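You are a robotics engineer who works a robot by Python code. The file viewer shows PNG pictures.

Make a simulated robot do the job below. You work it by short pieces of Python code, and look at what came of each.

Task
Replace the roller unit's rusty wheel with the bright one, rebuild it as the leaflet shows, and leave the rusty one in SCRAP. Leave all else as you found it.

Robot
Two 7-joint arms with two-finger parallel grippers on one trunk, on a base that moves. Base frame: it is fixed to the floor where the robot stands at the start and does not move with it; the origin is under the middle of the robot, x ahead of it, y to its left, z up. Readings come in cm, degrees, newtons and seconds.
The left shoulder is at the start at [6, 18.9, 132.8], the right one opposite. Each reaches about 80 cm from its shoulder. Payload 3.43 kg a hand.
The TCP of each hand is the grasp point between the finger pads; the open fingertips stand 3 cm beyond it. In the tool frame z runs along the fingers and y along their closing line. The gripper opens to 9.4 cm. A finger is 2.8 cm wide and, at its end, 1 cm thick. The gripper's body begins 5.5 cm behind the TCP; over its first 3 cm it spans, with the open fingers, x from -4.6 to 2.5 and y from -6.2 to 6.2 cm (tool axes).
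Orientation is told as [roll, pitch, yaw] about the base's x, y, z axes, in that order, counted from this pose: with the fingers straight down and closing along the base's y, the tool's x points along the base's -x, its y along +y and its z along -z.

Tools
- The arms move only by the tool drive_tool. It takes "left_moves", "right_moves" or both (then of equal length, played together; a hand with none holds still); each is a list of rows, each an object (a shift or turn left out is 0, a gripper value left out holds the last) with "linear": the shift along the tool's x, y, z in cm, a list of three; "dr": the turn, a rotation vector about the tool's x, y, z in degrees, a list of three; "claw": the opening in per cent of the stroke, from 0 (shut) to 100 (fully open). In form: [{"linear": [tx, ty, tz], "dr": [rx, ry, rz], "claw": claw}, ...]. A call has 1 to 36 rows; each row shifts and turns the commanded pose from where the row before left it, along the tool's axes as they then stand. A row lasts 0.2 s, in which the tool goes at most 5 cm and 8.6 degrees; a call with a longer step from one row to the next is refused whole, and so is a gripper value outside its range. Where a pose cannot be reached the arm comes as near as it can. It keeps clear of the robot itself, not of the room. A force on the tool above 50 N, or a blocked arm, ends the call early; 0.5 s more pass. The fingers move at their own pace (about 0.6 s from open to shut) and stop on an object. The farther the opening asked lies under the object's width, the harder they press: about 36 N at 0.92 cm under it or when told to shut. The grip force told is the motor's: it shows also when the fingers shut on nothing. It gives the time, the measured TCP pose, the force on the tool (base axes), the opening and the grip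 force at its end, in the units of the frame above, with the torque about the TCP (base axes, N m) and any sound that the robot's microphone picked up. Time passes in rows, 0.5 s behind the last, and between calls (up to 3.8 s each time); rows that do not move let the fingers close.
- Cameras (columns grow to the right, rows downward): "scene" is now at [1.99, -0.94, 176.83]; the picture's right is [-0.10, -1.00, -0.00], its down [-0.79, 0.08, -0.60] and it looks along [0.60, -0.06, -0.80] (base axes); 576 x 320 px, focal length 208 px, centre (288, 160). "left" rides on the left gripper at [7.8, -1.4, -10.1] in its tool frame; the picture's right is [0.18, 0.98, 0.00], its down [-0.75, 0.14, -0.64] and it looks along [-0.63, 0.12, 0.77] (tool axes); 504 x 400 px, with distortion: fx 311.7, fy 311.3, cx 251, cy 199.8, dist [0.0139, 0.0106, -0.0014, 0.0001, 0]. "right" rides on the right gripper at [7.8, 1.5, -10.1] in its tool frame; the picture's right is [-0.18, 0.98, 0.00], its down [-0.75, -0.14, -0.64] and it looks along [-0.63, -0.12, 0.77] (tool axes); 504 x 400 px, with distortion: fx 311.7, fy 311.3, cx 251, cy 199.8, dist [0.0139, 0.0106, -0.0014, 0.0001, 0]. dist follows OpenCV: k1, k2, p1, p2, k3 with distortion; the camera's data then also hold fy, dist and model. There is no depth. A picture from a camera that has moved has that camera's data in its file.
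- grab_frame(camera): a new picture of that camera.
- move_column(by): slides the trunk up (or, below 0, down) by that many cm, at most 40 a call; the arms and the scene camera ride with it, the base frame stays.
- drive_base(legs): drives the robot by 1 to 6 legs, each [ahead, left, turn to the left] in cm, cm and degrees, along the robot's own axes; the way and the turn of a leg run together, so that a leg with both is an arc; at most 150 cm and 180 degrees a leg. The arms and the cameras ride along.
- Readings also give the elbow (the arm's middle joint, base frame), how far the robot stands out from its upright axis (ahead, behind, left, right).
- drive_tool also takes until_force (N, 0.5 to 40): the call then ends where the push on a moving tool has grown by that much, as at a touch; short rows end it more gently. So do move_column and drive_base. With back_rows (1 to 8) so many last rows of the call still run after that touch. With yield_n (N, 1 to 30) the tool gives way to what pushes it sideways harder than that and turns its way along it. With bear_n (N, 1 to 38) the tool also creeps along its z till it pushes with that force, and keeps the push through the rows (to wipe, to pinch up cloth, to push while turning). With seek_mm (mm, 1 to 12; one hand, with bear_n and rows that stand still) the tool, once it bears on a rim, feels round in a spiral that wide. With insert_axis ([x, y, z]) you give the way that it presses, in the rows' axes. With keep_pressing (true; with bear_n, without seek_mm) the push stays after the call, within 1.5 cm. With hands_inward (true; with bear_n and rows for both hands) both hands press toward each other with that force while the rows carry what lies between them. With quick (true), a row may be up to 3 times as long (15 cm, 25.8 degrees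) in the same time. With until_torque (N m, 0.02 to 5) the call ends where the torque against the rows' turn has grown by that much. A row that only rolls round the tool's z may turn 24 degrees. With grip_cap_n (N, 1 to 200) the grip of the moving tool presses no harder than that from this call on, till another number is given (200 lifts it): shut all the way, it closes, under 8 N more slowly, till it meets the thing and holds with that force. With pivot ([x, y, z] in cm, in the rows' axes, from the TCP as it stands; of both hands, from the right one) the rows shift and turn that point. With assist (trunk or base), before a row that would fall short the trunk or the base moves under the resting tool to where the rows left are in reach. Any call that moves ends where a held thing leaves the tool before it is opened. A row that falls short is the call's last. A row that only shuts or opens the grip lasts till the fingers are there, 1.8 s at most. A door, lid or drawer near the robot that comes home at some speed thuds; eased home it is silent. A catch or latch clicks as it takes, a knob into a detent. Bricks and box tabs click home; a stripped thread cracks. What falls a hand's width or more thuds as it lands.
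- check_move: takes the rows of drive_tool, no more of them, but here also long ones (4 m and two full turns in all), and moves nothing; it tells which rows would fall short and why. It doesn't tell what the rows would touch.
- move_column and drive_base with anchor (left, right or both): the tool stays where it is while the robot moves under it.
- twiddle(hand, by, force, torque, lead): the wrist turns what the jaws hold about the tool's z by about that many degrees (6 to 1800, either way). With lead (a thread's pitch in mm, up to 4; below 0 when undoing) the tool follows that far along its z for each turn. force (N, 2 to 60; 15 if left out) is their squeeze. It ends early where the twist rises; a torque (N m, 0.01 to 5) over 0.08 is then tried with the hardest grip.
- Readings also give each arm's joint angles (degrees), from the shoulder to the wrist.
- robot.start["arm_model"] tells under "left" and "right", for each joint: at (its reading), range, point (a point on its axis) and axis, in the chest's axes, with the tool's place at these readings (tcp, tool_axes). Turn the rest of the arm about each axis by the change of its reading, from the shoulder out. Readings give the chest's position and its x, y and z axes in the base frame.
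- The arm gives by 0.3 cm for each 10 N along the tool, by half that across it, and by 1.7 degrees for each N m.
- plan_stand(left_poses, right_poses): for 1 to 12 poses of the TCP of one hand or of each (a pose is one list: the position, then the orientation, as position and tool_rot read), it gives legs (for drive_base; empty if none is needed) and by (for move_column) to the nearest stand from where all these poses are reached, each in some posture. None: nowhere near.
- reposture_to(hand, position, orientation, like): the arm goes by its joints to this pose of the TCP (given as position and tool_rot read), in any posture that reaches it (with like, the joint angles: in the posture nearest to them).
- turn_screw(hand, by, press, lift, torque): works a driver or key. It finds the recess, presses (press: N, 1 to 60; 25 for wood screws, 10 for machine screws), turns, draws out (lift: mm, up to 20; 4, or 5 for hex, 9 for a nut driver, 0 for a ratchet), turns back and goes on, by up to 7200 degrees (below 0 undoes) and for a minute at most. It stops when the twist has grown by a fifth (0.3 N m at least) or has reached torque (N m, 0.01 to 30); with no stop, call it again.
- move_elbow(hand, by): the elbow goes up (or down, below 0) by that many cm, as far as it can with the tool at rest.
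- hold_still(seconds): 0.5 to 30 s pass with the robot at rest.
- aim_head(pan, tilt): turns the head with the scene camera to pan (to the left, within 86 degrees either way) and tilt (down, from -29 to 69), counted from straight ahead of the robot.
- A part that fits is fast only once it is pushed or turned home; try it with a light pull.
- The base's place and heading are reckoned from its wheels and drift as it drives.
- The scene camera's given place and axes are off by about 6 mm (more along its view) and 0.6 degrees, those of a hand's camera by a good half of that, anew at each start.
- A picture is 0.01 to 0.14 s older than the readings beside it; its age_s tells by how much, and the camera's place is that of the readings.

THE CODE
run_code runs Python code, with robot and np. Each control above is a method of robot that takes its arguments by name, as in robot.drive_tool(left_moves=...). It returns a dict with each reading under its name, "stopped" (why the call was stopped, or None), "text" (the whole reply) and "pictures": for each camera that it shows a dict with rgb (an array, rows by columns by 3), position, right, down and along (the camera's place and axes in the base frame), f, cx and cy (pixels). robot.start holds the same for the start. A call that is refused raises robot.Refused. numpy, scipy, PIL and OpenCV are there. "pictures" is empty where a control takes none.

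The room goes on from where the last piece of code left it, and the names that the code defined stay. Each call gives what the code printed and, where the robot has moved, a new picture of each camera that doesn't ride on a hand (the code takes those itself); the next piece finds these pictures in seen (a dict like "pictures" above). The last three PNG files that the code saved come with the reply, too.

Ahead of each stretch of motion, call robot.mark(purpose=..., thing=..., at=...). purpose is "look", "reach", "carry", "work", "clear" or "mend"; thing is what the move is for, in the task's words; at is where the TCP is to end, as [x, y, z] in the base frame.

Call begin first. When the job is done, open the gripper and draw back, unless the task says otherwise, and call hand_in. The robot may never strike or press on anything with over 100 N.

Request:
begin()

```text
The code runs in /workdir/runs/start0.
t: 0.0
left_position: [41.32, -2.31, 112.28]
left_tool_rot: [0.1, 0.1, 0.0]
left_ft_force: [-0.1, -0.6, 0.0]
left_torque: [0.0, 0.03, 0.0]
left_finger_gap: 9.42
left_gripper_force: 0.0
left_joint angles: [-30.8, 37.0, 9.8, 100.6, 0.0, 32.5, 30.8]
left_elbow: [26.4, 6.68, 154.19]
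right_position: [27.74, -30.75, 112.48]
right_tool_rot: [0.1, 0.1, 0.1]
right_ft_force: [1.5, 0.2, 0.4]
right_torque: [0.04, 0.05, -0.02]
right_finger_gap: 9.43
right_gripper_force: 0.0
right_joint angles: [28.7, 10.3, 27.8, 129.4, 0.0, 12.4, -28.7]
right_elbow: [19.8, -26.15, 158.72]
trunk travel left (down, up): [-90.0, 9.0]
robot x, y, heading: [-0.08, 0.16, 0.2]
stands out: [46.8, 23.0, 27.7, 37.0]
chest position: [0.24, -0.23, 132.8]
chest axes: [[1.0, 0.0, -0.0013], [0.0, 1.0, 0.001], [0.0013, -0.001, 1.0]]
head pan, tilt: [-5.6, 52.7]
at 0 s; pictures: scene
```

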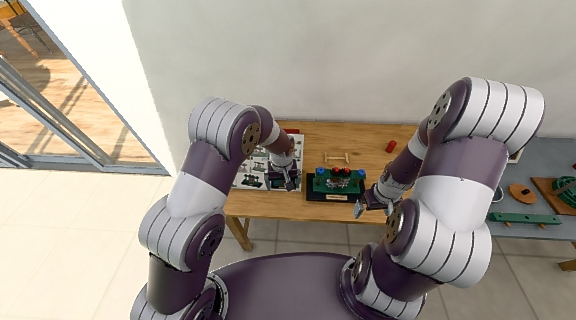

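```python
from PIL import Image
import cv2, json
print(robot.start.keys())
print({k:v for k,v in robot.start.items() if k not in('pictures','text')})
def save(p,name,scale=2,crop=None):
    im=Image.fromarray(np.asarray(p['rgb']).astype(np.uint8))
    if crop: im=im.crop(crop)
    im=im.resize((int(im.width*scale),int(im.height*scale)),Image.LANCZOS)
    im.save(name)
P={}
for c in ['scene','left','right']:
    r=robot.grab_frame(camera=c)
    P[c]=r['pictures'][c]
    print(c,{k:v for k,v in P[c].items() if k!='rgb'})
print(r['text'])
save(P['scene'],'s.png',4,(200,90,520,250))
save(P['left'],'l.png',2)
save(P['right'],'r.png',2)
```

```text
dict_keys(['stopped', 'text', 't', 'left_position', 'left_tool_rot', 'left_ft_force', 'left_torque', 'left_finger_gap', 'left_gripper_force', 'left_joint angles', 'left_elbow', 'right_position', 'right_tool_rot', 'right_ft_force', 'right_torque', 'right_finger_gap', 'right_gripper_force', 'right_joint angles', 'right_elbow', 'trunk travel left (down, up)', 'robot x, y, heading', 'stands out', 'chest position', 'chest axes', 'head pan, tilt', 'pictures', 'arm_model'])
{'stopped': None, 't': 0.0, 'left_position': [41.32, -2.31, 112.28], 'left_tool_rot': [0.1, 0.1, 0.0], 'left_ft_force': [-0.1, -0.6, 0.0], 'left_torque': [0.0, 0.03, 0.0], 'left_finger_gap': 9.42, 'left_gripper_force': 0.0, 'left_joint angles': [-30.8, 37.0, 9.8, 100.6, 0.0, 32.5, 30.8], 'left_elbow': [26.4, 6.68, 154.19], 'right_position': [27.74, -30.75, 112.48], 'right_tool_rot': [0.1, 0.1, 0.1], 'right_ft_force': [1.5, 0.2, 0.4], 'right_torque': [0.04, 0.05, -0.02], 'right_finger_gap': 9.43, 'right_gripper_force': 0.0, 'right_joint angles': [28.7, 10.3, 27.8, 129.4, 0.0, 12.4, -28.7], 'right_elbow': [19.8, -26.15, 158.72], 'trunk travel left (down, up)': [-90.0, 9.0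], 'robot x, y, heading': [-0.08, 0.16, 0.2], 'stands out': [46.8, 23.0, 27.7, 37.0], 'chest position': [0.24, -0.23, 132.8], 'chest axes': [[1.0, 0.0, -0.0013], [0.0, 1.0, 0.001], [0.0013, -0.001, 1.0]], 'head pan, tilt': [-5.6, 52.7], 'arm_model': {'left': {'at': [-30.81, 36.99, 9.84, 100.63, -0.01, 32.52, 30.82], 'range': [[-129.0, 129.0], [-18.0, 155.0], [-26.0, 95.0], [2.0, 147.0], [-164.0, 164.0], [-115.0, 55.0], [-172.0, 172.0]], 'point': [[5.84, 19.01, -9.97], [5.83, 19.02, 0.03], [14.02, 14.14, 12.72], [25.99, 7.0, 21.08], [32.5, 3.11, 15.66], [41.02, -1.97, 0.17], [41.03, -1.98, -6.83]], 'axis': [[-0.0013, 0.001, 1.0], [0.5122, 0.8589, -0.0002], [0.5122, 0.8589, -0.0002], [0.5122, 0.8589, -0.0002], [-0.4631, 0.2764, 0.8421], [0.5124, 0.8588, -0.0001], [-0.0017, 0.0011, 1.0]], 'slides': [False, False, False, False, False, False, False], 'tcp': [41.06, -1.99, -20.33], 'tool_axes': [[-1.0, 0.0001, -0.0017], [0.0001, 1.0, -0.0011], [0.0017, -0.0011, -1.0]]}, 'right': {'at': [28.66, 10.29, 27.84, 129.44, 0.03, 12.41, -28.68], 'range': [[-129.0, 129.0], [-18.0, 155.0], [-26.0, 95.0], [2.0, 147.0], [-164.0, 164.0], [-115.0, 55.0], [-172.0, 172.0]], 'point': [[5.84, -18.76, -9.93], [5.83, -18.75, 0.07], [8.3, -20.09, 15.69], [19.28, -26.09, 26.06], [23.9, -28.62, 18.36], [27.39, -30.53, 0.41], [27.4, -30.54, -6.59]], 'axis': [[0.0013, -0.001, -1.0], [0.4796, 0.8775, -0.0003], [0.4796, 0.8775, -0.0003], [0.4796, 0.8775, -0.0003], [0.1901, -0.1042, -0.9762], [0.4799, 0.8773, -0.0002], [0.0017, -0.0011, -1.0]], 'slides': [False, False, False, False, False, False, False], 'tcp': [27.43, -30.56, -20.09], 'tool_axes': [[-1.0, 0.0, -0.0017], [0.0, 1.0, -0.0011], [0.0017, -0.0011, -1.0]]}}}
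scene {'position': array([  1.99,  -0.94, 176.83]), 'right': array([-9.740e-02, -9.952e-01, -9.000e-04]), 'down': array([-0.7926,  0.0781, -0.6047]), 'along': array([ 0.6019, -0.0582, -0.7964]), 'f': 208.2, 'cx': 288.0, 'cy': 160.0, 'age_s': 0.073}
left {'position': array([ 33.44,  -3.8 , 122.47]), 'right': array([-0.1839,  0.9829, -0.    ]), 'down': array([0.7537, 0.1411, 0.6419]), 'along': array([ 0.6309,  0.118 , -0.7668]), 'f': 311.7, 'cx': 251.0, 'cy': 199.8, 'fy': 311.3, 'dist': array([ 0.0139,  0.0106, -0.0014,  0.0001,  0.    ]), 'model': 'radial', 'age_s': 0.086}
right {'position': array([ 19.94, -29.35, 122.63]), 'right': array([0.1835, 0.983 , 0.002 ]), 'down': array([ 0.7546, -0.1422,  0.6406]), 'along': array([ 0.6299, -0.116 , -0.7679]), 'f': 311.7, 'cx': 251.0, 'cy': 199.8, 'fy': 311.3, 'dist': array([ 0.0139,  0.0106, -0.0014,  0.0001,  0.    ]), 'model': 'radial', 'age_s': 0.102}
taken
at 0 s; pictures: s.png, l.png, r.png
```

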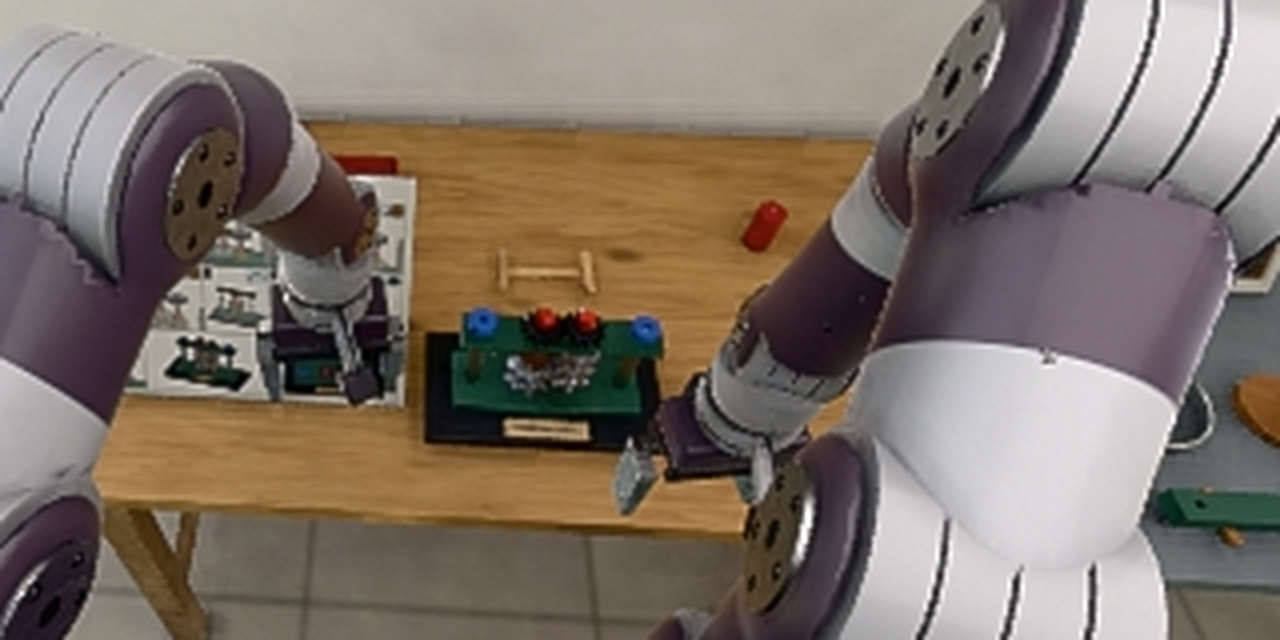

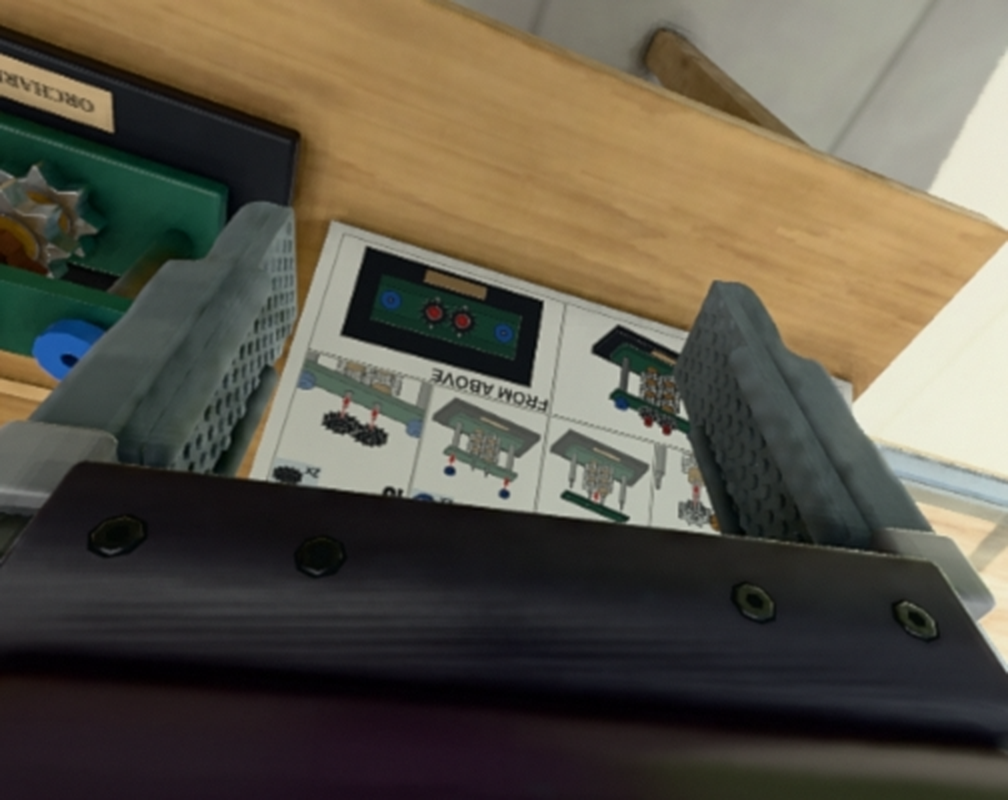

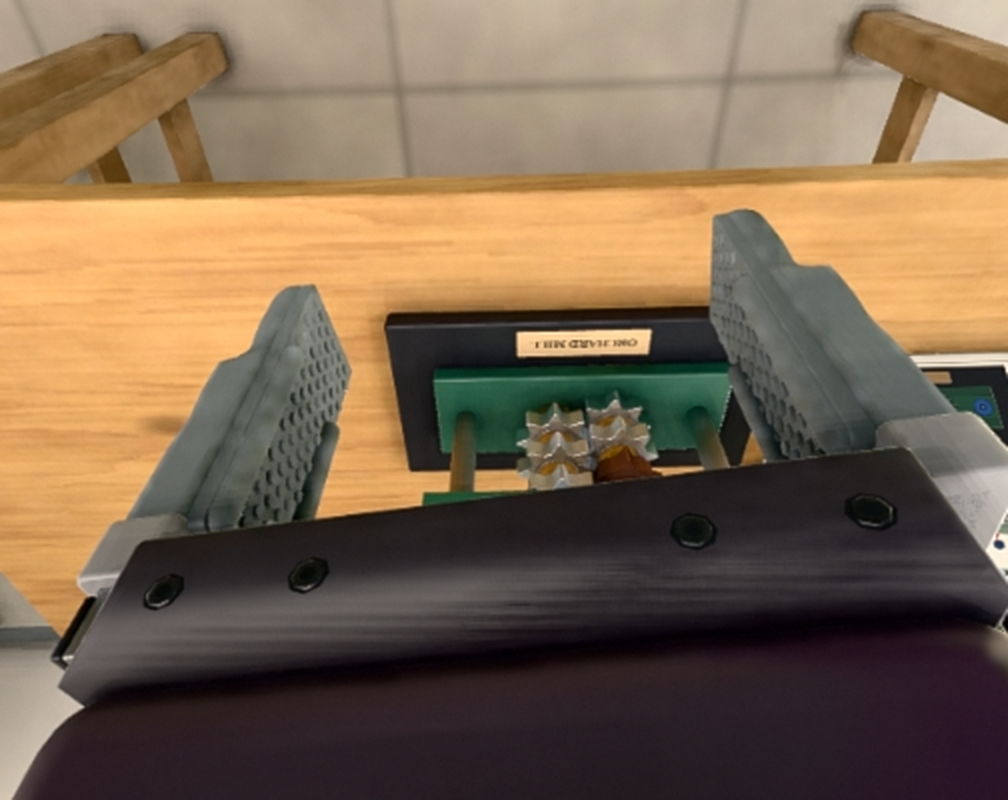

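```python
from scipy.spatial.transform import Rotation as Rot
from scipy.optimize import least_squares
def ray(p,u,v):
    if 'dist' in p:
        K=np.array([[p['f'],0,p['cx']],[0,p['fy'],p['cy']],[0,0,1]])
        x,y=cv2.undistortPoints(np.array([[[u,v]]],float),K,np.array(p['dist']))[0,0]
    else:
        x=(u-p['cx'])/p['f'];y=(v-p['cy'])/p['f']
    d=x*np.array(p['right'])+y*np.array(p['down'])+np.array(p['along'])
    return np.array(p['position'],float),d/np.linalg.norm(d)
def onz(p,u,v,z):
    o,d=ray(p,u,v); return o+d*(z-o[2])/d[2]
def proj(p,X):
    X=np.atleast_2d(np.array(X,float))-p['position']
    c=np.stack([X@p['right'],X@p['down'],X@p['along']],1)
    if 'dist' in p:
        K=np.array([[p['f'],0,p['cx']],[0,p['fy'],p['cy']],[0,0,1]])
        return cv2.projectPoints(c,np.zeros(3),np.zeros(3),K,np.array(p['dist']))[0][:,0,:]
    return np.stack([c[:,0]/c[:,2]*p['f']+p['cx'],c[:,1]/c[:,2]*p['f']+p['cy']],1)
def tri(obs):
    A=np.zeros((3,3));b=np.zeros(3)
    for p,u,v in obs:
        o,d=ray(p,u,v);M=np.eye(3)-np.outer(d,d);A+=M;b+=M@o
    X=np.linalg.solve(A,b)
    return X.round(2),[ (proj(p,X)[0]-[u,v]).round(1) for p,u,v in obs]
def sv(p,name,scale=2,crop=None,rot=False):
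    im=Image.fromarray(np.asarray(p['rgb']).astype(np.uint8))
    if crop: im=im.crop(crop)
    im=im.resize((int(im.width*scale),int(im.height*scale)),Image.BICUBIC)
    if rot: im=im.rotate(180)
    im.save(name)
P0=dict(P)
S,L,R=P['scene'],P['left'],P['right']
# leaflet near right corner
print(tri([(S,200+405/4,90+406/4),(L,331/2,221/2)]))
print(tri([(S,200+426/4,90+442/4),(L,300/2,131/2)]))
print(tri([(S,200+483/4,90+323/4),(L,68/2,356/2)]))
print(tri([(S,200+504/4,90+436/4),(L,110/2,93/2),(R,651/2,330/2)]))
print(tri([(S,200+589/4,90+439/4),(R,516/2,332/2)]))
sv(S,'s.png',3)
sv(S,'s2.png',6,(380,100,576,260))
sv(L,'l.png',5,(110,100,370,280),True)
```

```text
(array([ 57.94, -13.85,  72.44]), [array([ 0., -0.]), array([ 0.1, -0.1])])
(array([ 49.16, -14.95,  78.3 ]), [array([-0.3,  0.3]), array([-1.2,  0.9])])
(array([ 54.16, -20.86,  98.22]), [array([-0.3, -0.6]), array([-1.4, -3.3])])
(array([ 46.39, -23.45,  84.86]), [array([-0.7, -0.6]), array([-1.7, -3.1]), array([-1.1, -0.4])])
(array([ 43.15, -32.72,  87.71]), [array([-0.2,  0.3]), array([-0.5,  1.2])])
at 0 s; pictures: s.png, s2.png, l.png
```

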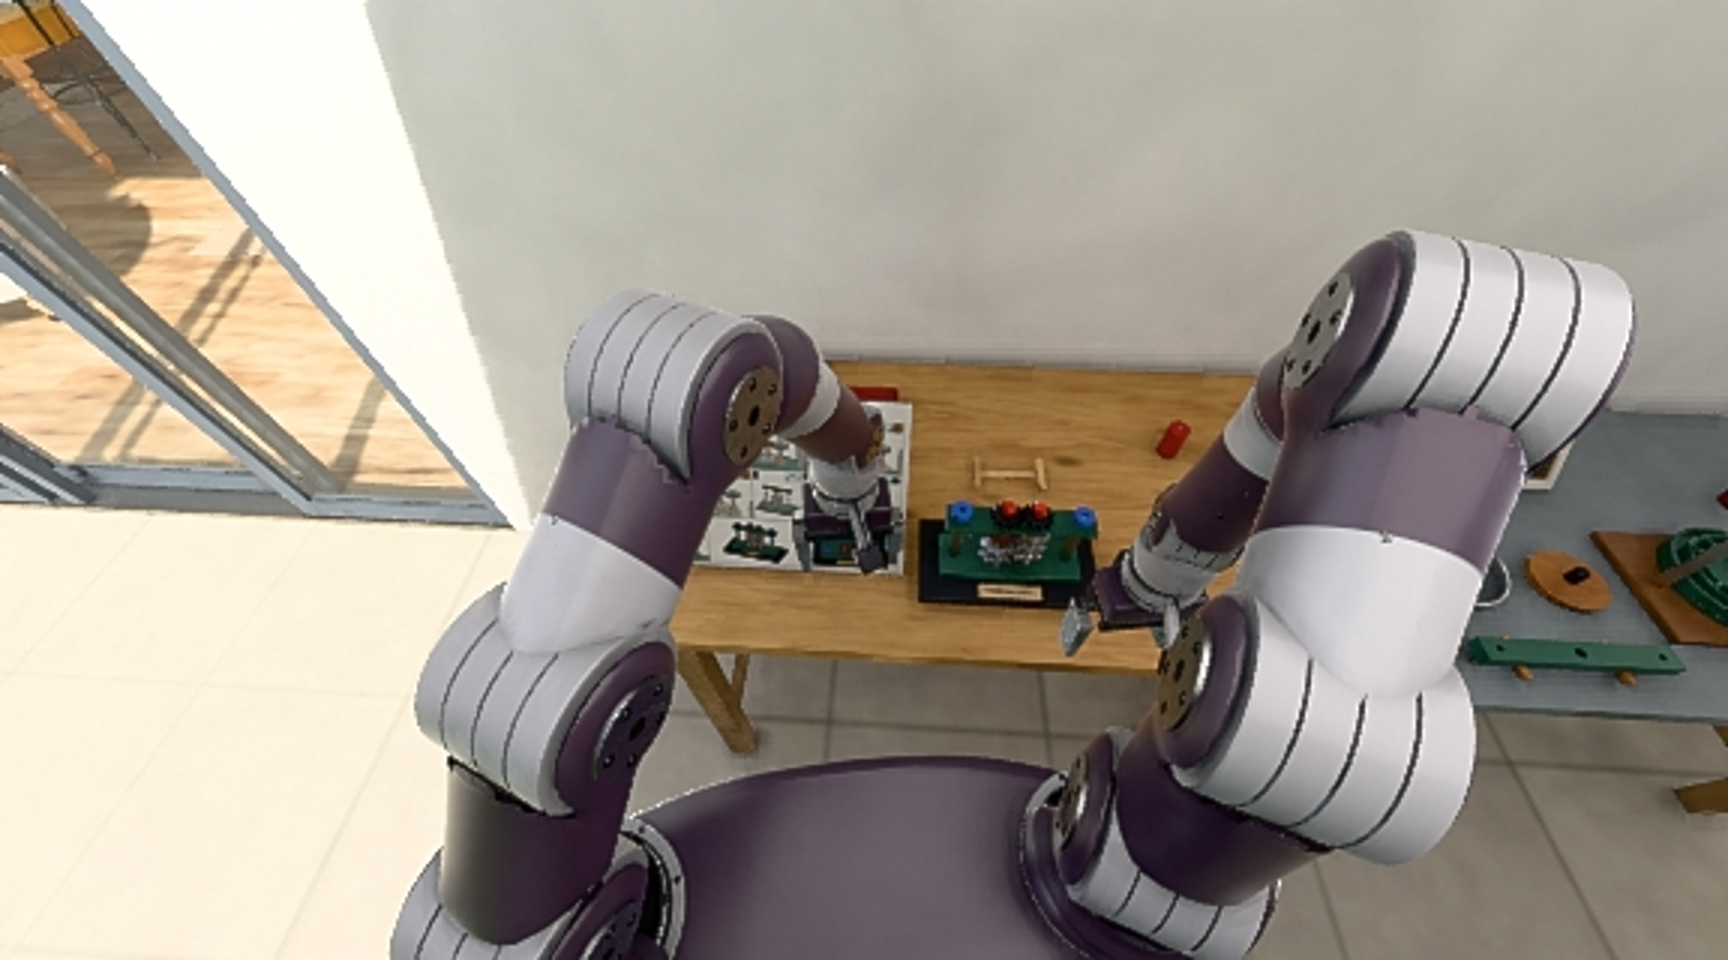

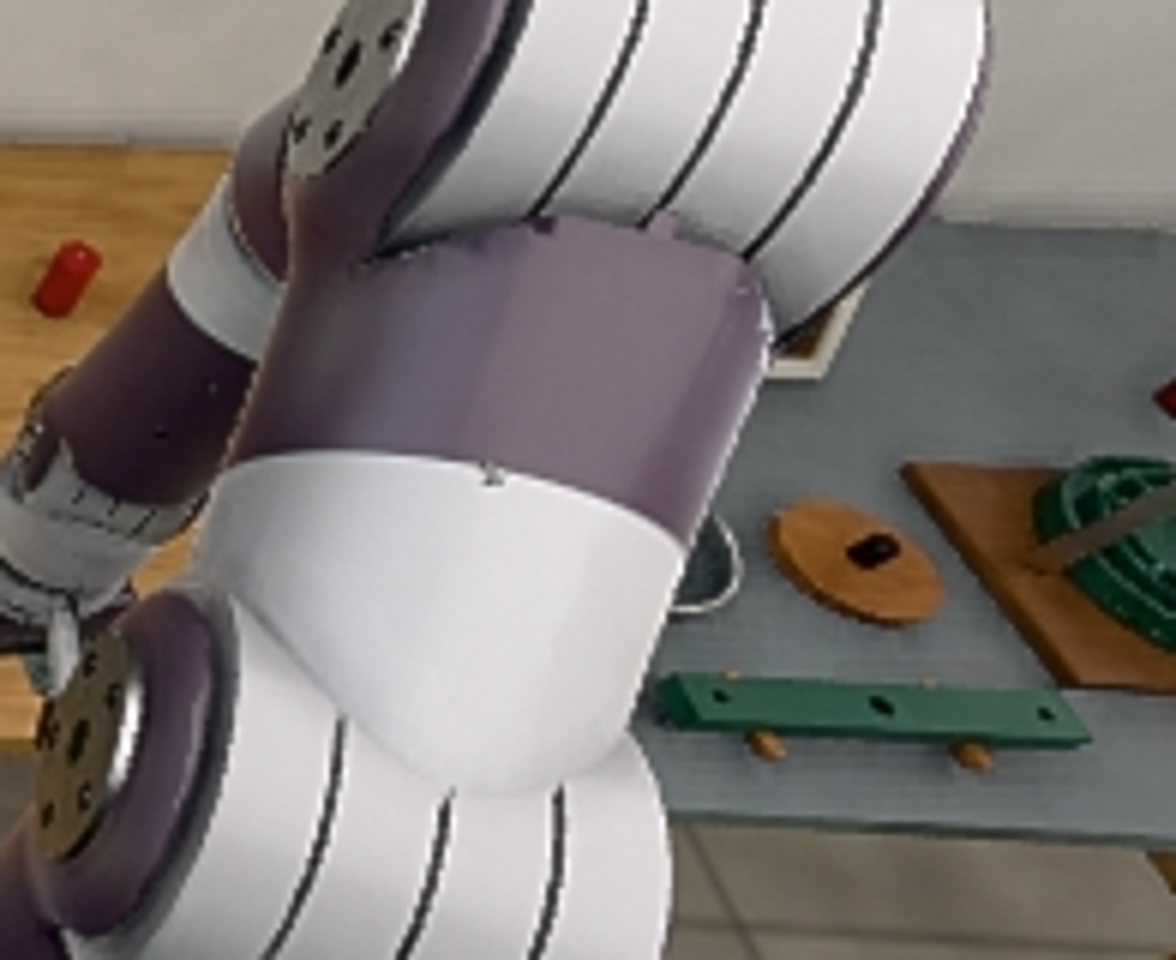

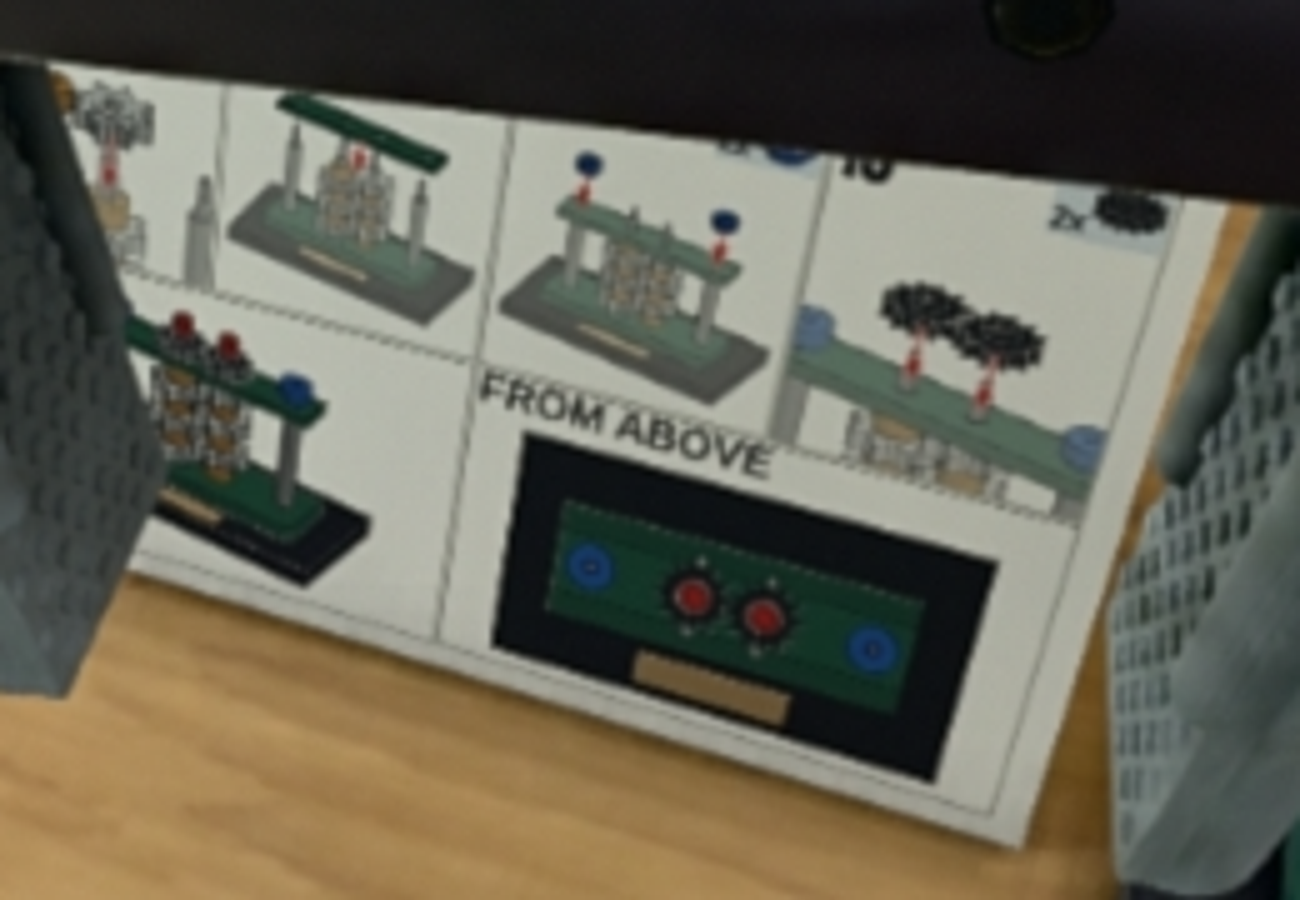

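```python
print(tri([(L,300/2,131/2),(R,0,0)][:1]+[(S,200+426/4,90+442/4)]))
print('label corner LR',tri([(L,110/2,93/2),(R,651/2,330/2)]))
print('label corner LR2',tri([(L,114/2,133/2),(R,649/2,354/2)]))
print('leaflet corner LR',tri([(L,331/2,221/2),(R,912/2,354/2)]))
for z in (80,83,85):
  print('z',z)
  for n,(u,v) in dict(leafNR=(905,573),leafFR=(912,404),leafNL=(690,566),tabNL=(672,645),tabN=(1160,672),tabF=(1240,378),tabF2=(850,362),rack=(1010,473),red=(1168,452),plNL=(919,602),plFL=(919,520),plFR=(1090,525),tray=(1550,490),bowl=(1490,585)).items():
    print(n,onz(S,u/3,v/3,z).round(1))
```

```text
(array([ 49.16, -14.95,  78.3 ]), [array([-1.2,  0.9]), array([-0.3,  0.3])])
label corner LR (array([ 46.62, -23.31,  84.8 ]), [array([ 0.4, -0.7]), array([-0.2,  0.5])])
label corner LR2 (array([ 48.77, -23.54,  84.81]), [array([ 0.5, -0.9]), array([-0.2,  0.7])])
leaflet corner LR (array([47.15, -9.41, 92.3 ]), [array([ 4.8, -9.4]), array([-2.8,  8.3])])
z 80
leafNR [ 54.1 -13.2  80. ]
leafFR [ 94.5 -20.3  80. ]
leafNL [59.2 24.4 80. ]
tabNL [44.8 26.2 80. ]
tabN [ 32.7 -50.8  80. ]
tabF [ 95.3 -93.9  80. ]
tabF2 [109.   -8.1  80. ]
rack [ 74.1 -36.7  80. ]
red [ 76.2 -69.6  80. ]
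plNL [ 48.4 -14.8  80. ]
plFL [ 64.9 -17.3  80. ]
plFR [ 60.7 -48.5  80. ]
tray [  59.8 -138.9   80. ]
bowl [  42.  -113.2   80. ]
z 83
leafNR [ 52.5 -12.8  83. ]
leafFR [ 91.7 -19.7  83. ]
leafNL [57.5 23.6 83. ]
tabNL [43.5 25.4 83. ]
tabN [ 31.8 -49.2  83. ]
tabF [ 92.4 -91.   83. ]
tabF2 [105.7  -7.9  83. ]
rack [ 71.8 -35.6  83. ]
red [ 73.9 -67.5  83. ]
plNL [ 47.  -14.3  83. ]
plFL [ 62.9 -16.8  83. ]
plFR [ 58.9 -47.   83. ]
tray [  58.1 -134.6   83. ]
bowl [  40.7 -109.8   83. ]
z 85
leafNR [ 51.5 -12.5  85. ]
leafFR [ 89.8 -19.3  85. ]
leafNL [56.3 23.1 85. ]
tabNL [42.6 24.8 85. ]
tabN [ 31.2 -48.2  85. ]
tabF [ 90.5 -89.1  85. ]
tabF2 [103.5  -7.8  85. ]
rack [ 70.4 -34.9  85. ]
red [ 72.4 -66.1  85. ]
plNL [ 46.  -14.1  85. ]
plFL [ 61.6 -16.4  85. ]
plFR [ 57.7 -46.   85. ]
tray [  56.9 -131.8   85. ]
bowl [  39.9 -107.4   85. ]
at 0 s; pictures: none, as the robot has not moved
```

```python
from scipy.spatial.transform import Slerp
R0=np.diag([-1.,1,-1])
def Rm(rpy): return Rot.from_euler('xyz',rpy,degrees=True).as_matrix()@R0
def rpy_of(M): return Rot.from_matrix(M@R0.T).as_euler('xyz',degrees=True)
def ori(yaw,tilt=0,roll=0):
    # tilt>0: fingers point forward (along heading yaw)
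    return Rm([roll,-tilt,yaw])
ST={'r':robot.start}
def upd(r):
    if 'left_position' in r: ST['r']=r
    return r
def cur(h):
    r=ST['r']; return np.array(r[h+'_position'],float),Rm(r[h+'_tool_rot'])
def brief(r,hs=('left','right')):
    for h in hs:
        print(h,'pos',r[h+'_position'],'rot',r[h+'_tool_rot'],'F',r[h+'_ft_force'],'T',r[h+'_torque'],'gap',r[h+'_finger_gap'],'gf',r[h+'_gripper_force'],'q',r[h+'_joint angles'])
    known=('t:','left_','right_','trunk travel','robot x','stands out','chest','head pan')
    print('t',r['t'],'chest',r['chest position'],'stopped',r['stopped'],[l for l in r['text'].split('\n') if not l.startswith(known)])
def path(h,wps,v=4.0,w=7.0,n=None,start=None,rad=3.0):
    """wps: list of (pos,R or None). returns dense-blended, eased list of poses"""
    p0,M0=start if start is not None else cur(h)
    ps=[p0];Ms=[M0]
    for p,M in wps:
        ps.append(np.array(p,float));Ms.append(Ms[-1] if M is None else M)
    c=[0]
    for i in range(1,len(ps)):
        d=np.linalg.norm(ps[i]-ps[i-1])/v
        a=np.degrees(Rot.from_matrix(Ms[i-1].T@Ms[i]).magnitude())/w
        c.append(c[-1]+max(d,a,1e-3))
    c=np.array(c);T=c[-1]
    if n is None: n=max(2,int(np.ceil(T))+2)
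    # trapezoid timing
    k=np.arange(1,n+1); sp=np.minimum(1,np.minimum(k,n+1-k)/2.5); s=np.cumsum(sp)/sp.sum()*T
    sl=Slerp(c,Rot.from_matrix(np.array(Ms)));ps=np.array(ps)
    out=[]
    for si in s:
        si=min(si,T)
        hw=min(rad/v,si,T-si)
        ss=np.linspace(si-hw,si+hw,11)
        p=np.array([np.interp(ss,c,ps[:,j]).mean() for j in range(3)])
        out.append((p,sl(si).as_matrix()))
    return (p0,M0),out
def rows_of(start,poses,claw=None,claw_at=0):
    p,M=start;rows=[]
    for i,(q,N) in enumerate(poses):
        row={'linear':(M.T@(q-p)).round(4).tolist(),'dr':np.degrees(Rot.from_matrix(M.T@N).as_rotvec()).round(4).tolist()}
        if claw is not None and i>=claw_at: row['claw']=float(claw)
        rows.append(row);p,M=q,N
    return rows
def mk(h,wps,claw=None,claw_at=0,**k):
    s,ps=path(h,wps,**k); return rows_of(s,ps,claw,claw_at)
def drive(show=True,**k):
    r=upd(robot.drive_tool(**k))
    if show: brief(r,[h for h in('left','right') if h+'_moves' in k])
    return r
def pic(c):
    return robot.grab_frame(camera=c)['pictures'][c]
lw=[((57,10,114),ori(-19,3))]; rw=[((32,-42,120),ori(-32,14))]
lr=mk('left',lw,n=9); rr=mk('right',rw,n=9)
print(robot.check_move(left_moves=lr,right_moves=rr)['text'])
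```

```text
every row is in reach
at 0 s; pictures: scene
```

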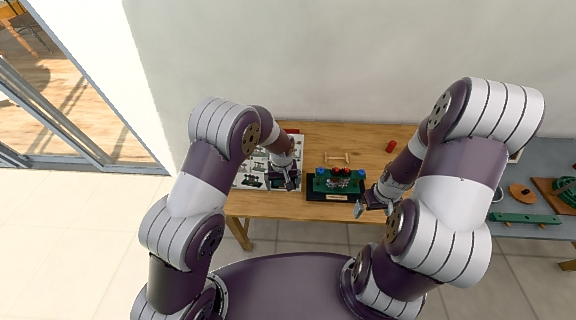

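```python
robot.mark(purpose='look',thing='leaflet, bright wheel and SCRAP',at=[57,10,114])
r=drive(left_moves=lr,right_moves=rr)
P1={c:pic(c) for c in ('scene','left','right')}
sv(P1['left'],'l.png',3,(0,0,504,280),True)
sv(P1['right'],'r.png',3,(0,0,504,280),True)
sv(P1['scene'],'s.png',4,(200,90,576,250))
```

```text
left pos [56.85, 10.19, 114.13] rot [0.1, -3.1, -19.1] F [1.1, 0.3, 1.0] T [-0.01, 0.01, -0.01] gap 9.42 gf 0.1 q [-9.4, 51.6, 2.1, 75.7, 0.6, 47.5, -10.0]
right pos [31.78, -41.79, 120.18] rot [0.0, -14.3, -32.0] F [0.1, -0.9, 0.0] T [0.0, 0.0, -0.05] gap 9.43 gf 0.1 q [43.5, 6.7, 19.8, 121.5, 9.2, 18.1, -19.9]
t 3.0 chest [0.27, -0.19, 132.8] stopped None ["left joints allow a turn about the tool's z of: [160.0, -180.0]", "right joints allow a turn about the tool's z of: [190.0, -150.0]"]
at 3 s; pictures: scene, l.png, r.png, s.png
```

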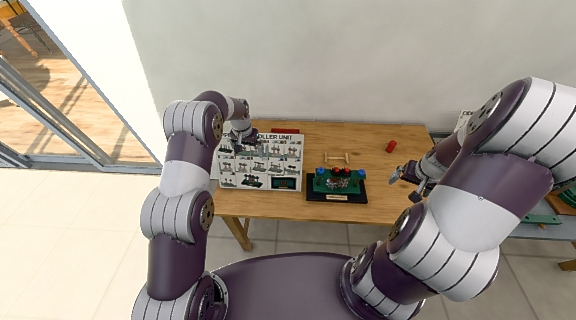

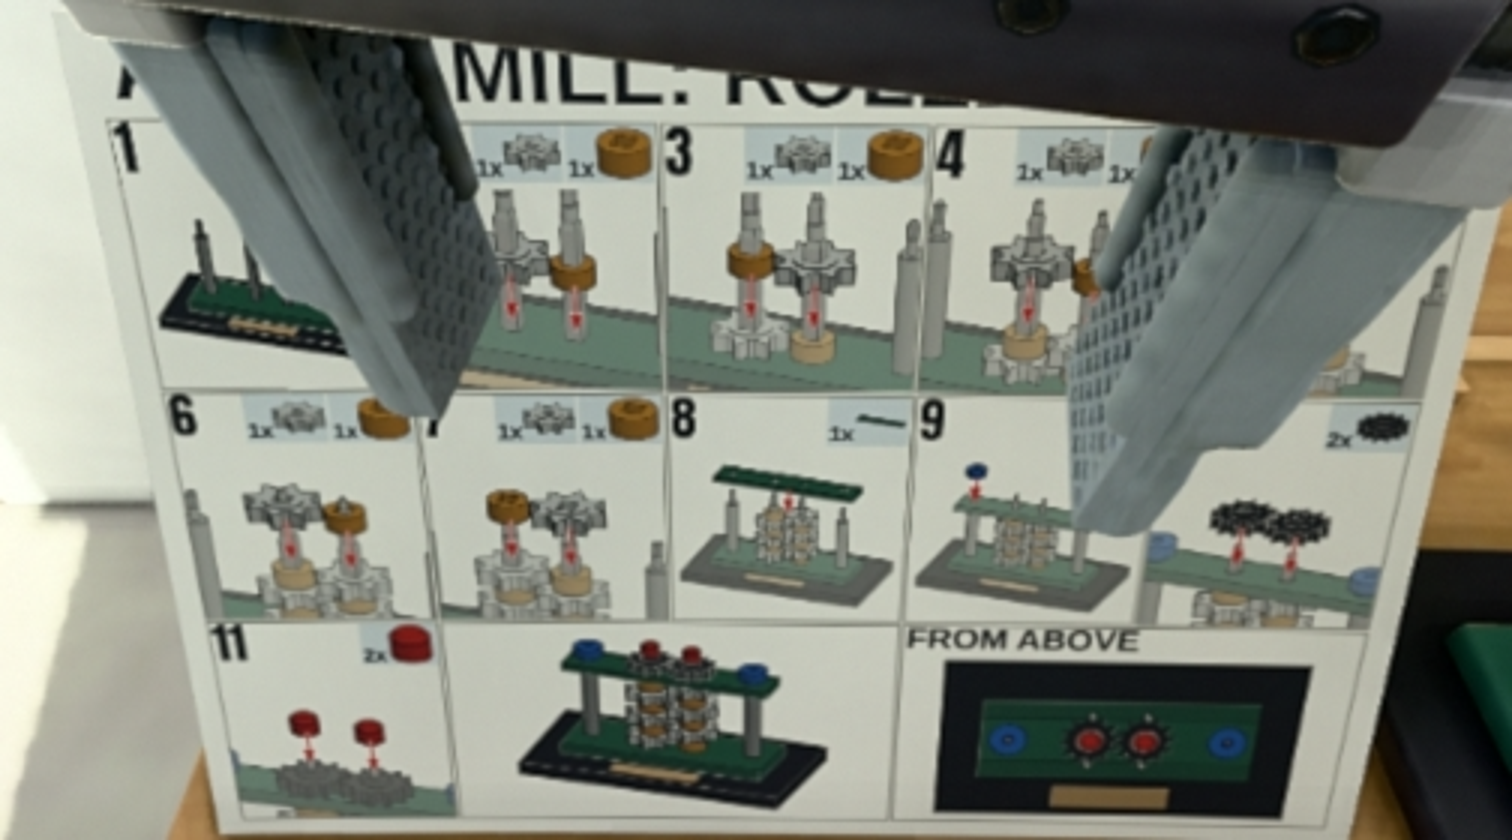

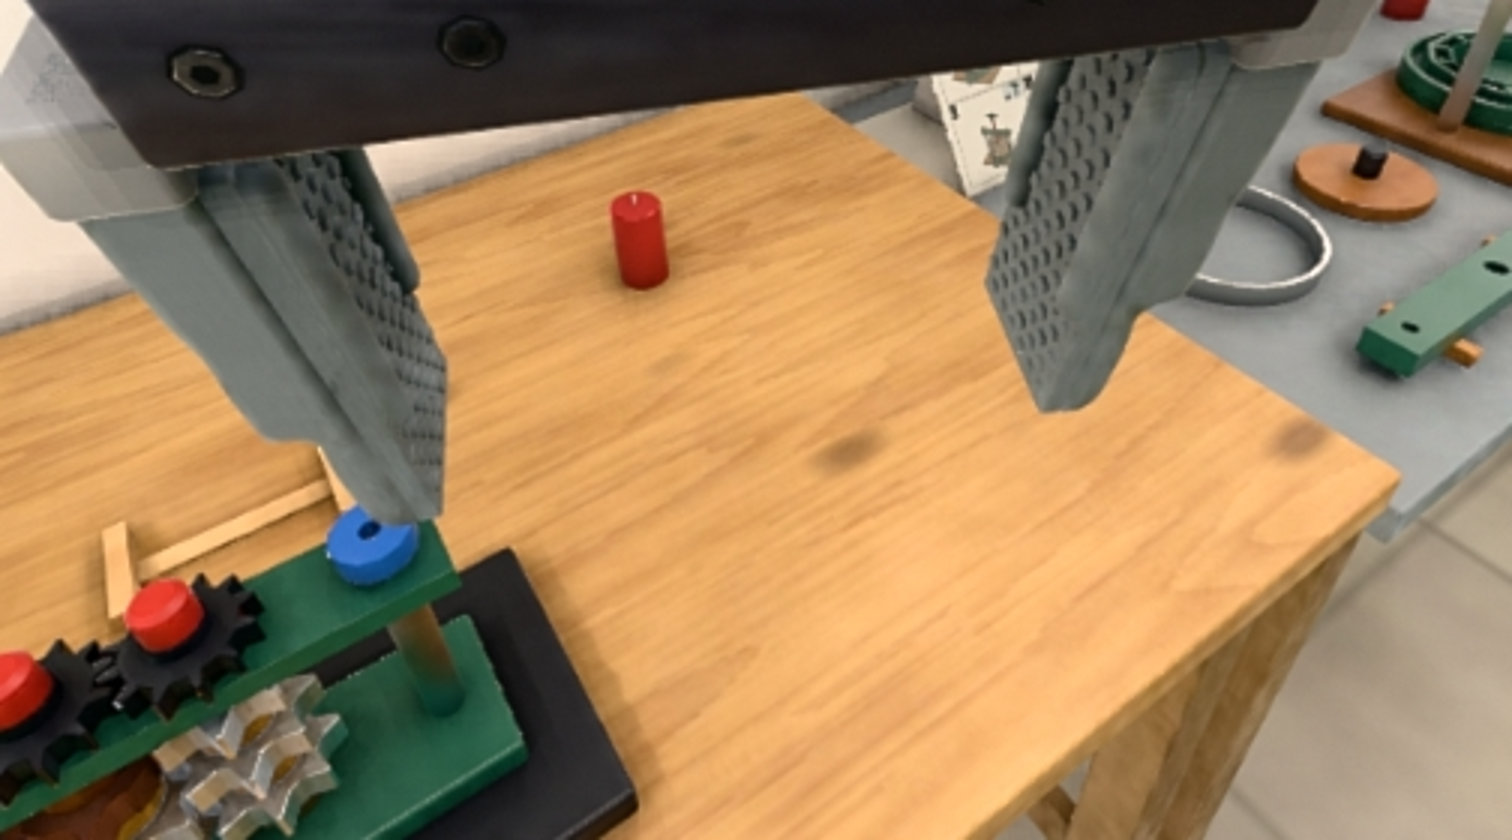

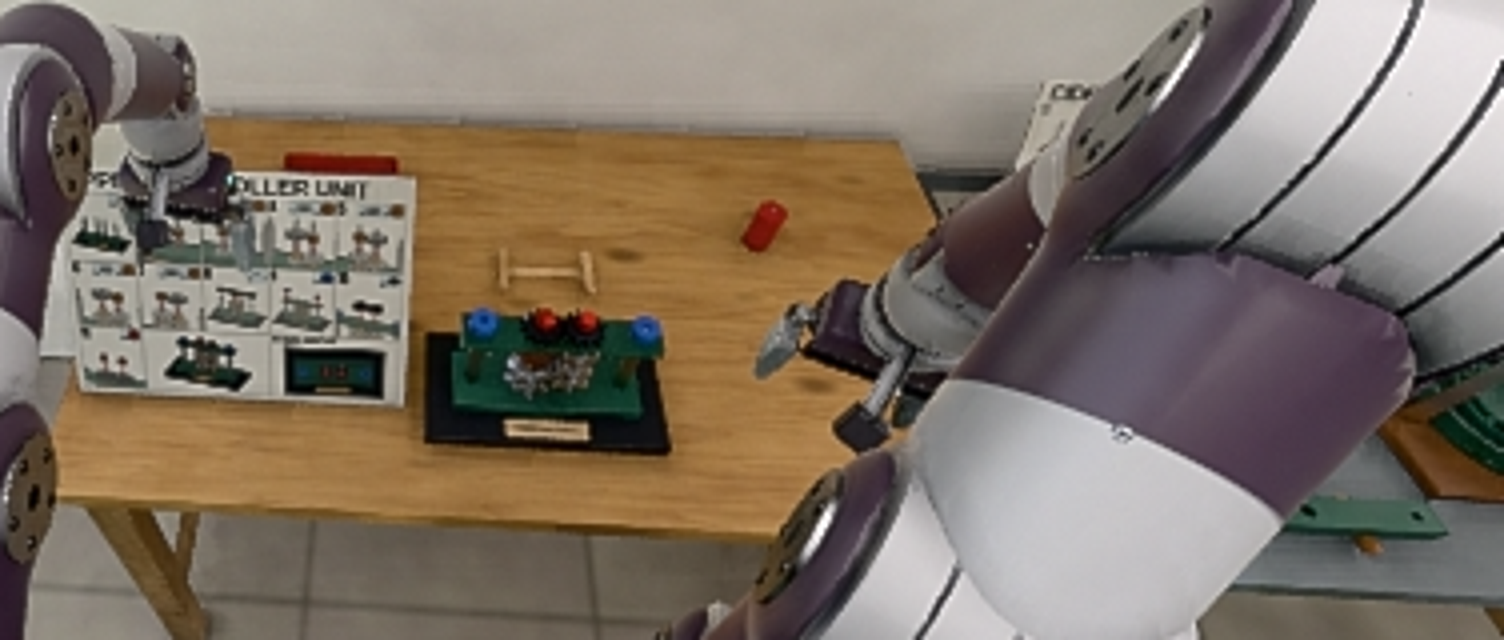

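```python
S1,L1,R1=P1['scene'],P1['left'],P1['right']
def ur(x,y,s=3,W=504,H=280): return (W-x/s-0.5,H-y/s-0.5)   # from rotated crop
def us(x,y,s=4,x0=200,y0=90): return (x0+x/s-0.5,y0+y/s-0.5)
print('leaf NR',tri([(S1,*us(405,406)),(L1,*ur(1352,838)),(L,331/2-.5,221/2-.5)]))
print('leaf NL',tri([(S1,*us(80,392)),(L1,*ur(220,833))]))
print('above NR',tri([(S1,*us(383,397)),(L1,*ur(1281,817)),(L,367/2-.5,247/2-.5)]))
print('above FL',tri([(S1,*us(285,347)),(L1,*ur(945,661)),(L,531/2-.5,386/2-.5)]))
print('3',tri([(S1,*us(205,268)),(L1,*ur(668,397))]))
print('blueR',tri([(S1,*us(648,327)),(R1,*ur(370,530))]))
print('redR',tri([(S1,*us(587,319)),(R1,*ur(160,603))]))
print('plinth NR',tri([(S1,*us(671,452)),(R1,*ur(637,798)),(R,386/2-.5,316/2-.5)]))
print('candle',tri([(S1,*us(772,208)),(R1,*ur(636,205))]))
print('table FR',tri([(S1,*us(897,141)),(R1,*ur(800,93))]))
print('knot',tri([(S1,*us(815,385)),(R1,*ur(848,450))]))
sv(S1,'s.png',10,(200,110,320,200))
sv(L1,'l.png',2.5,None,True)
```

```text
leaf NR (array([ 53.04, -12.19,  82.27]), [array([-0.4, -0.1]), array([0.5, 0. ]), array([-1.8, -0.7])])
leaf NL (array([59.11, 29.46, 82.61]), [array([-0.6, -0.3]), array([-3. , -0.9])])
above NR (array([53.92, -9.46, 83.38]), [array([-0.3,  0.1]), array([-0.2,  0.8]), array([-1. , -0.5])])
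above FL (array([59.15,  2.68, 89.07]), [array([-0.9, -0.2]), array([-1.5,  0. ]), array([-2. , -1.1])])
3 (array([68.27, 11.59, 94.33]), [array([-0.1,  0.2]), array([-0.7,  1. ])])
blueR (array([ 50.69, -38.52,  99.67]), [array([-0.1,  0.2]), array([-0. ,  1.2])])
redR (array([ 52.31, -31.99, 100.11]), [array([ 0. , -0.1]), array([ 0. , -0.5])])
plinth NR (array([ 42.35, -42.55,  84.63]), [array([-1.1,  0.2]), array([-0.9, -3.3]), array([-3.7,  3.7])])
candle (array([ 76.63, -68.23,  87.75]), [array([-0.6,  0.2]), array([-0.8,  1. ])])
table FR (array([ 104.34, -111.66,   70.9 ]), [array([1.3, 0.1]), array([ 2. , -0.7])])
knot (array([ 46.16, -59.68,  90.94]), [array([-0.5,  0.4]), array([-0.4,  1.8])])
at 3 s; pictures: s.png, l.png
```

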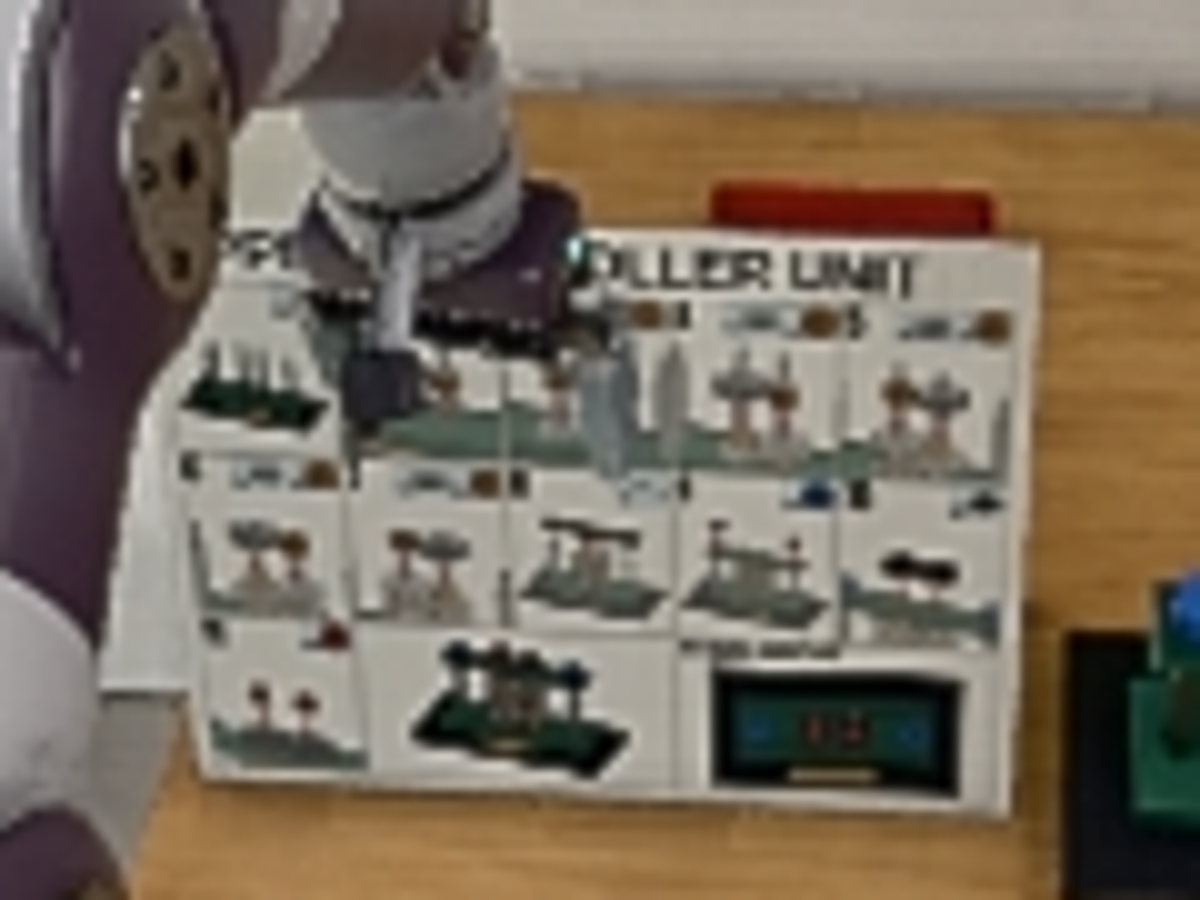

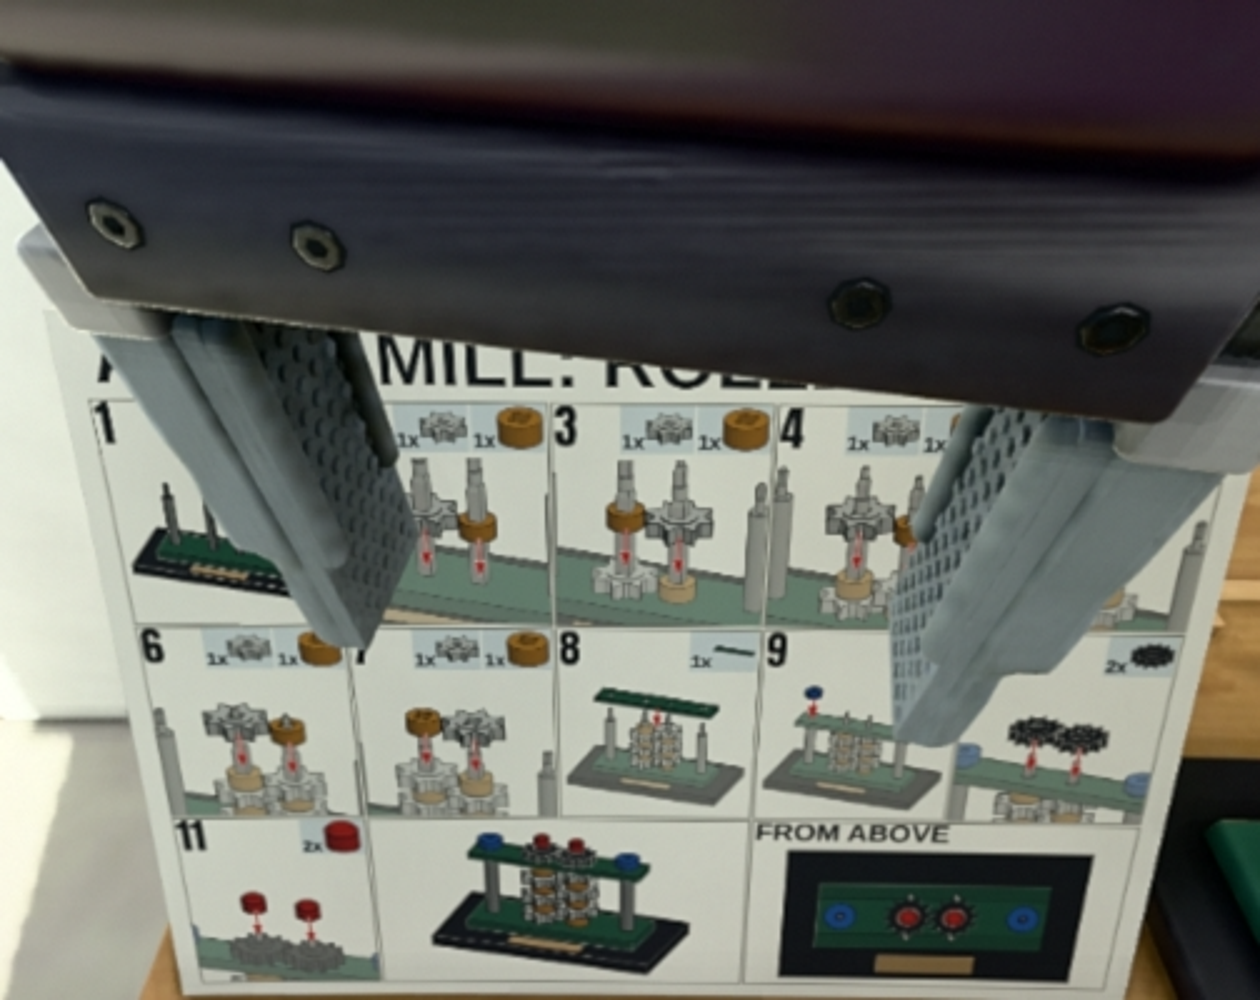

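```python
rr=mk('right',[((60,-40,121),ori(66,13))])
print(len(rr),robot.check_move(right_moves=rr)['text'])
robot.mark(purpose='look',thing='bright wheel and SCRAP behind the leaflet',at=[60,-40,121])
r=drive(right_moves=rr)
P2={c:pic(c) for c in ('scene','right')}
sv(P2['right'],'r.png',3,(0,0,504,280),True)
```

```text
17 right hand would fall short: row 13, 14, 15, 16, 17 (row 13: joint 6 at its end (1 is at the shoulder); short by 0.6 cm and 2.0 degrees; no clear posture reaches the last pose from here; it does with the base 7.1 cm ahead and -7.1 to the left; it does with the tool turned by [-6.0, -13.0, -3.0] degrees about the base axes; with assist the robot looks for a place from which the rows are in reach)
right pos [53.48, -40.68, 120.57] rot [0.0, -13.2, 43.0] F [0.7, -0.2, -0.6] T [-0.01, 0.02, 0.01] gap 9.43 gf 0.0 q [29.6, 46.2, 1.6, 74.4, 15.5, 54.9, -81.3]
t 6.2 chest [0.4, -0.27, 133.02] stopped None ['right hand out of reach, approached as far as the arm can: row 13 (row 13: joint 6 at its end (1 is at the shoulder); short by 0.7 cm and 2.0 degrees)', "right joints allow a turn about the tool's z of: [250.0, -90.0]"]
at 6 s; pictures: scene, r.png
```

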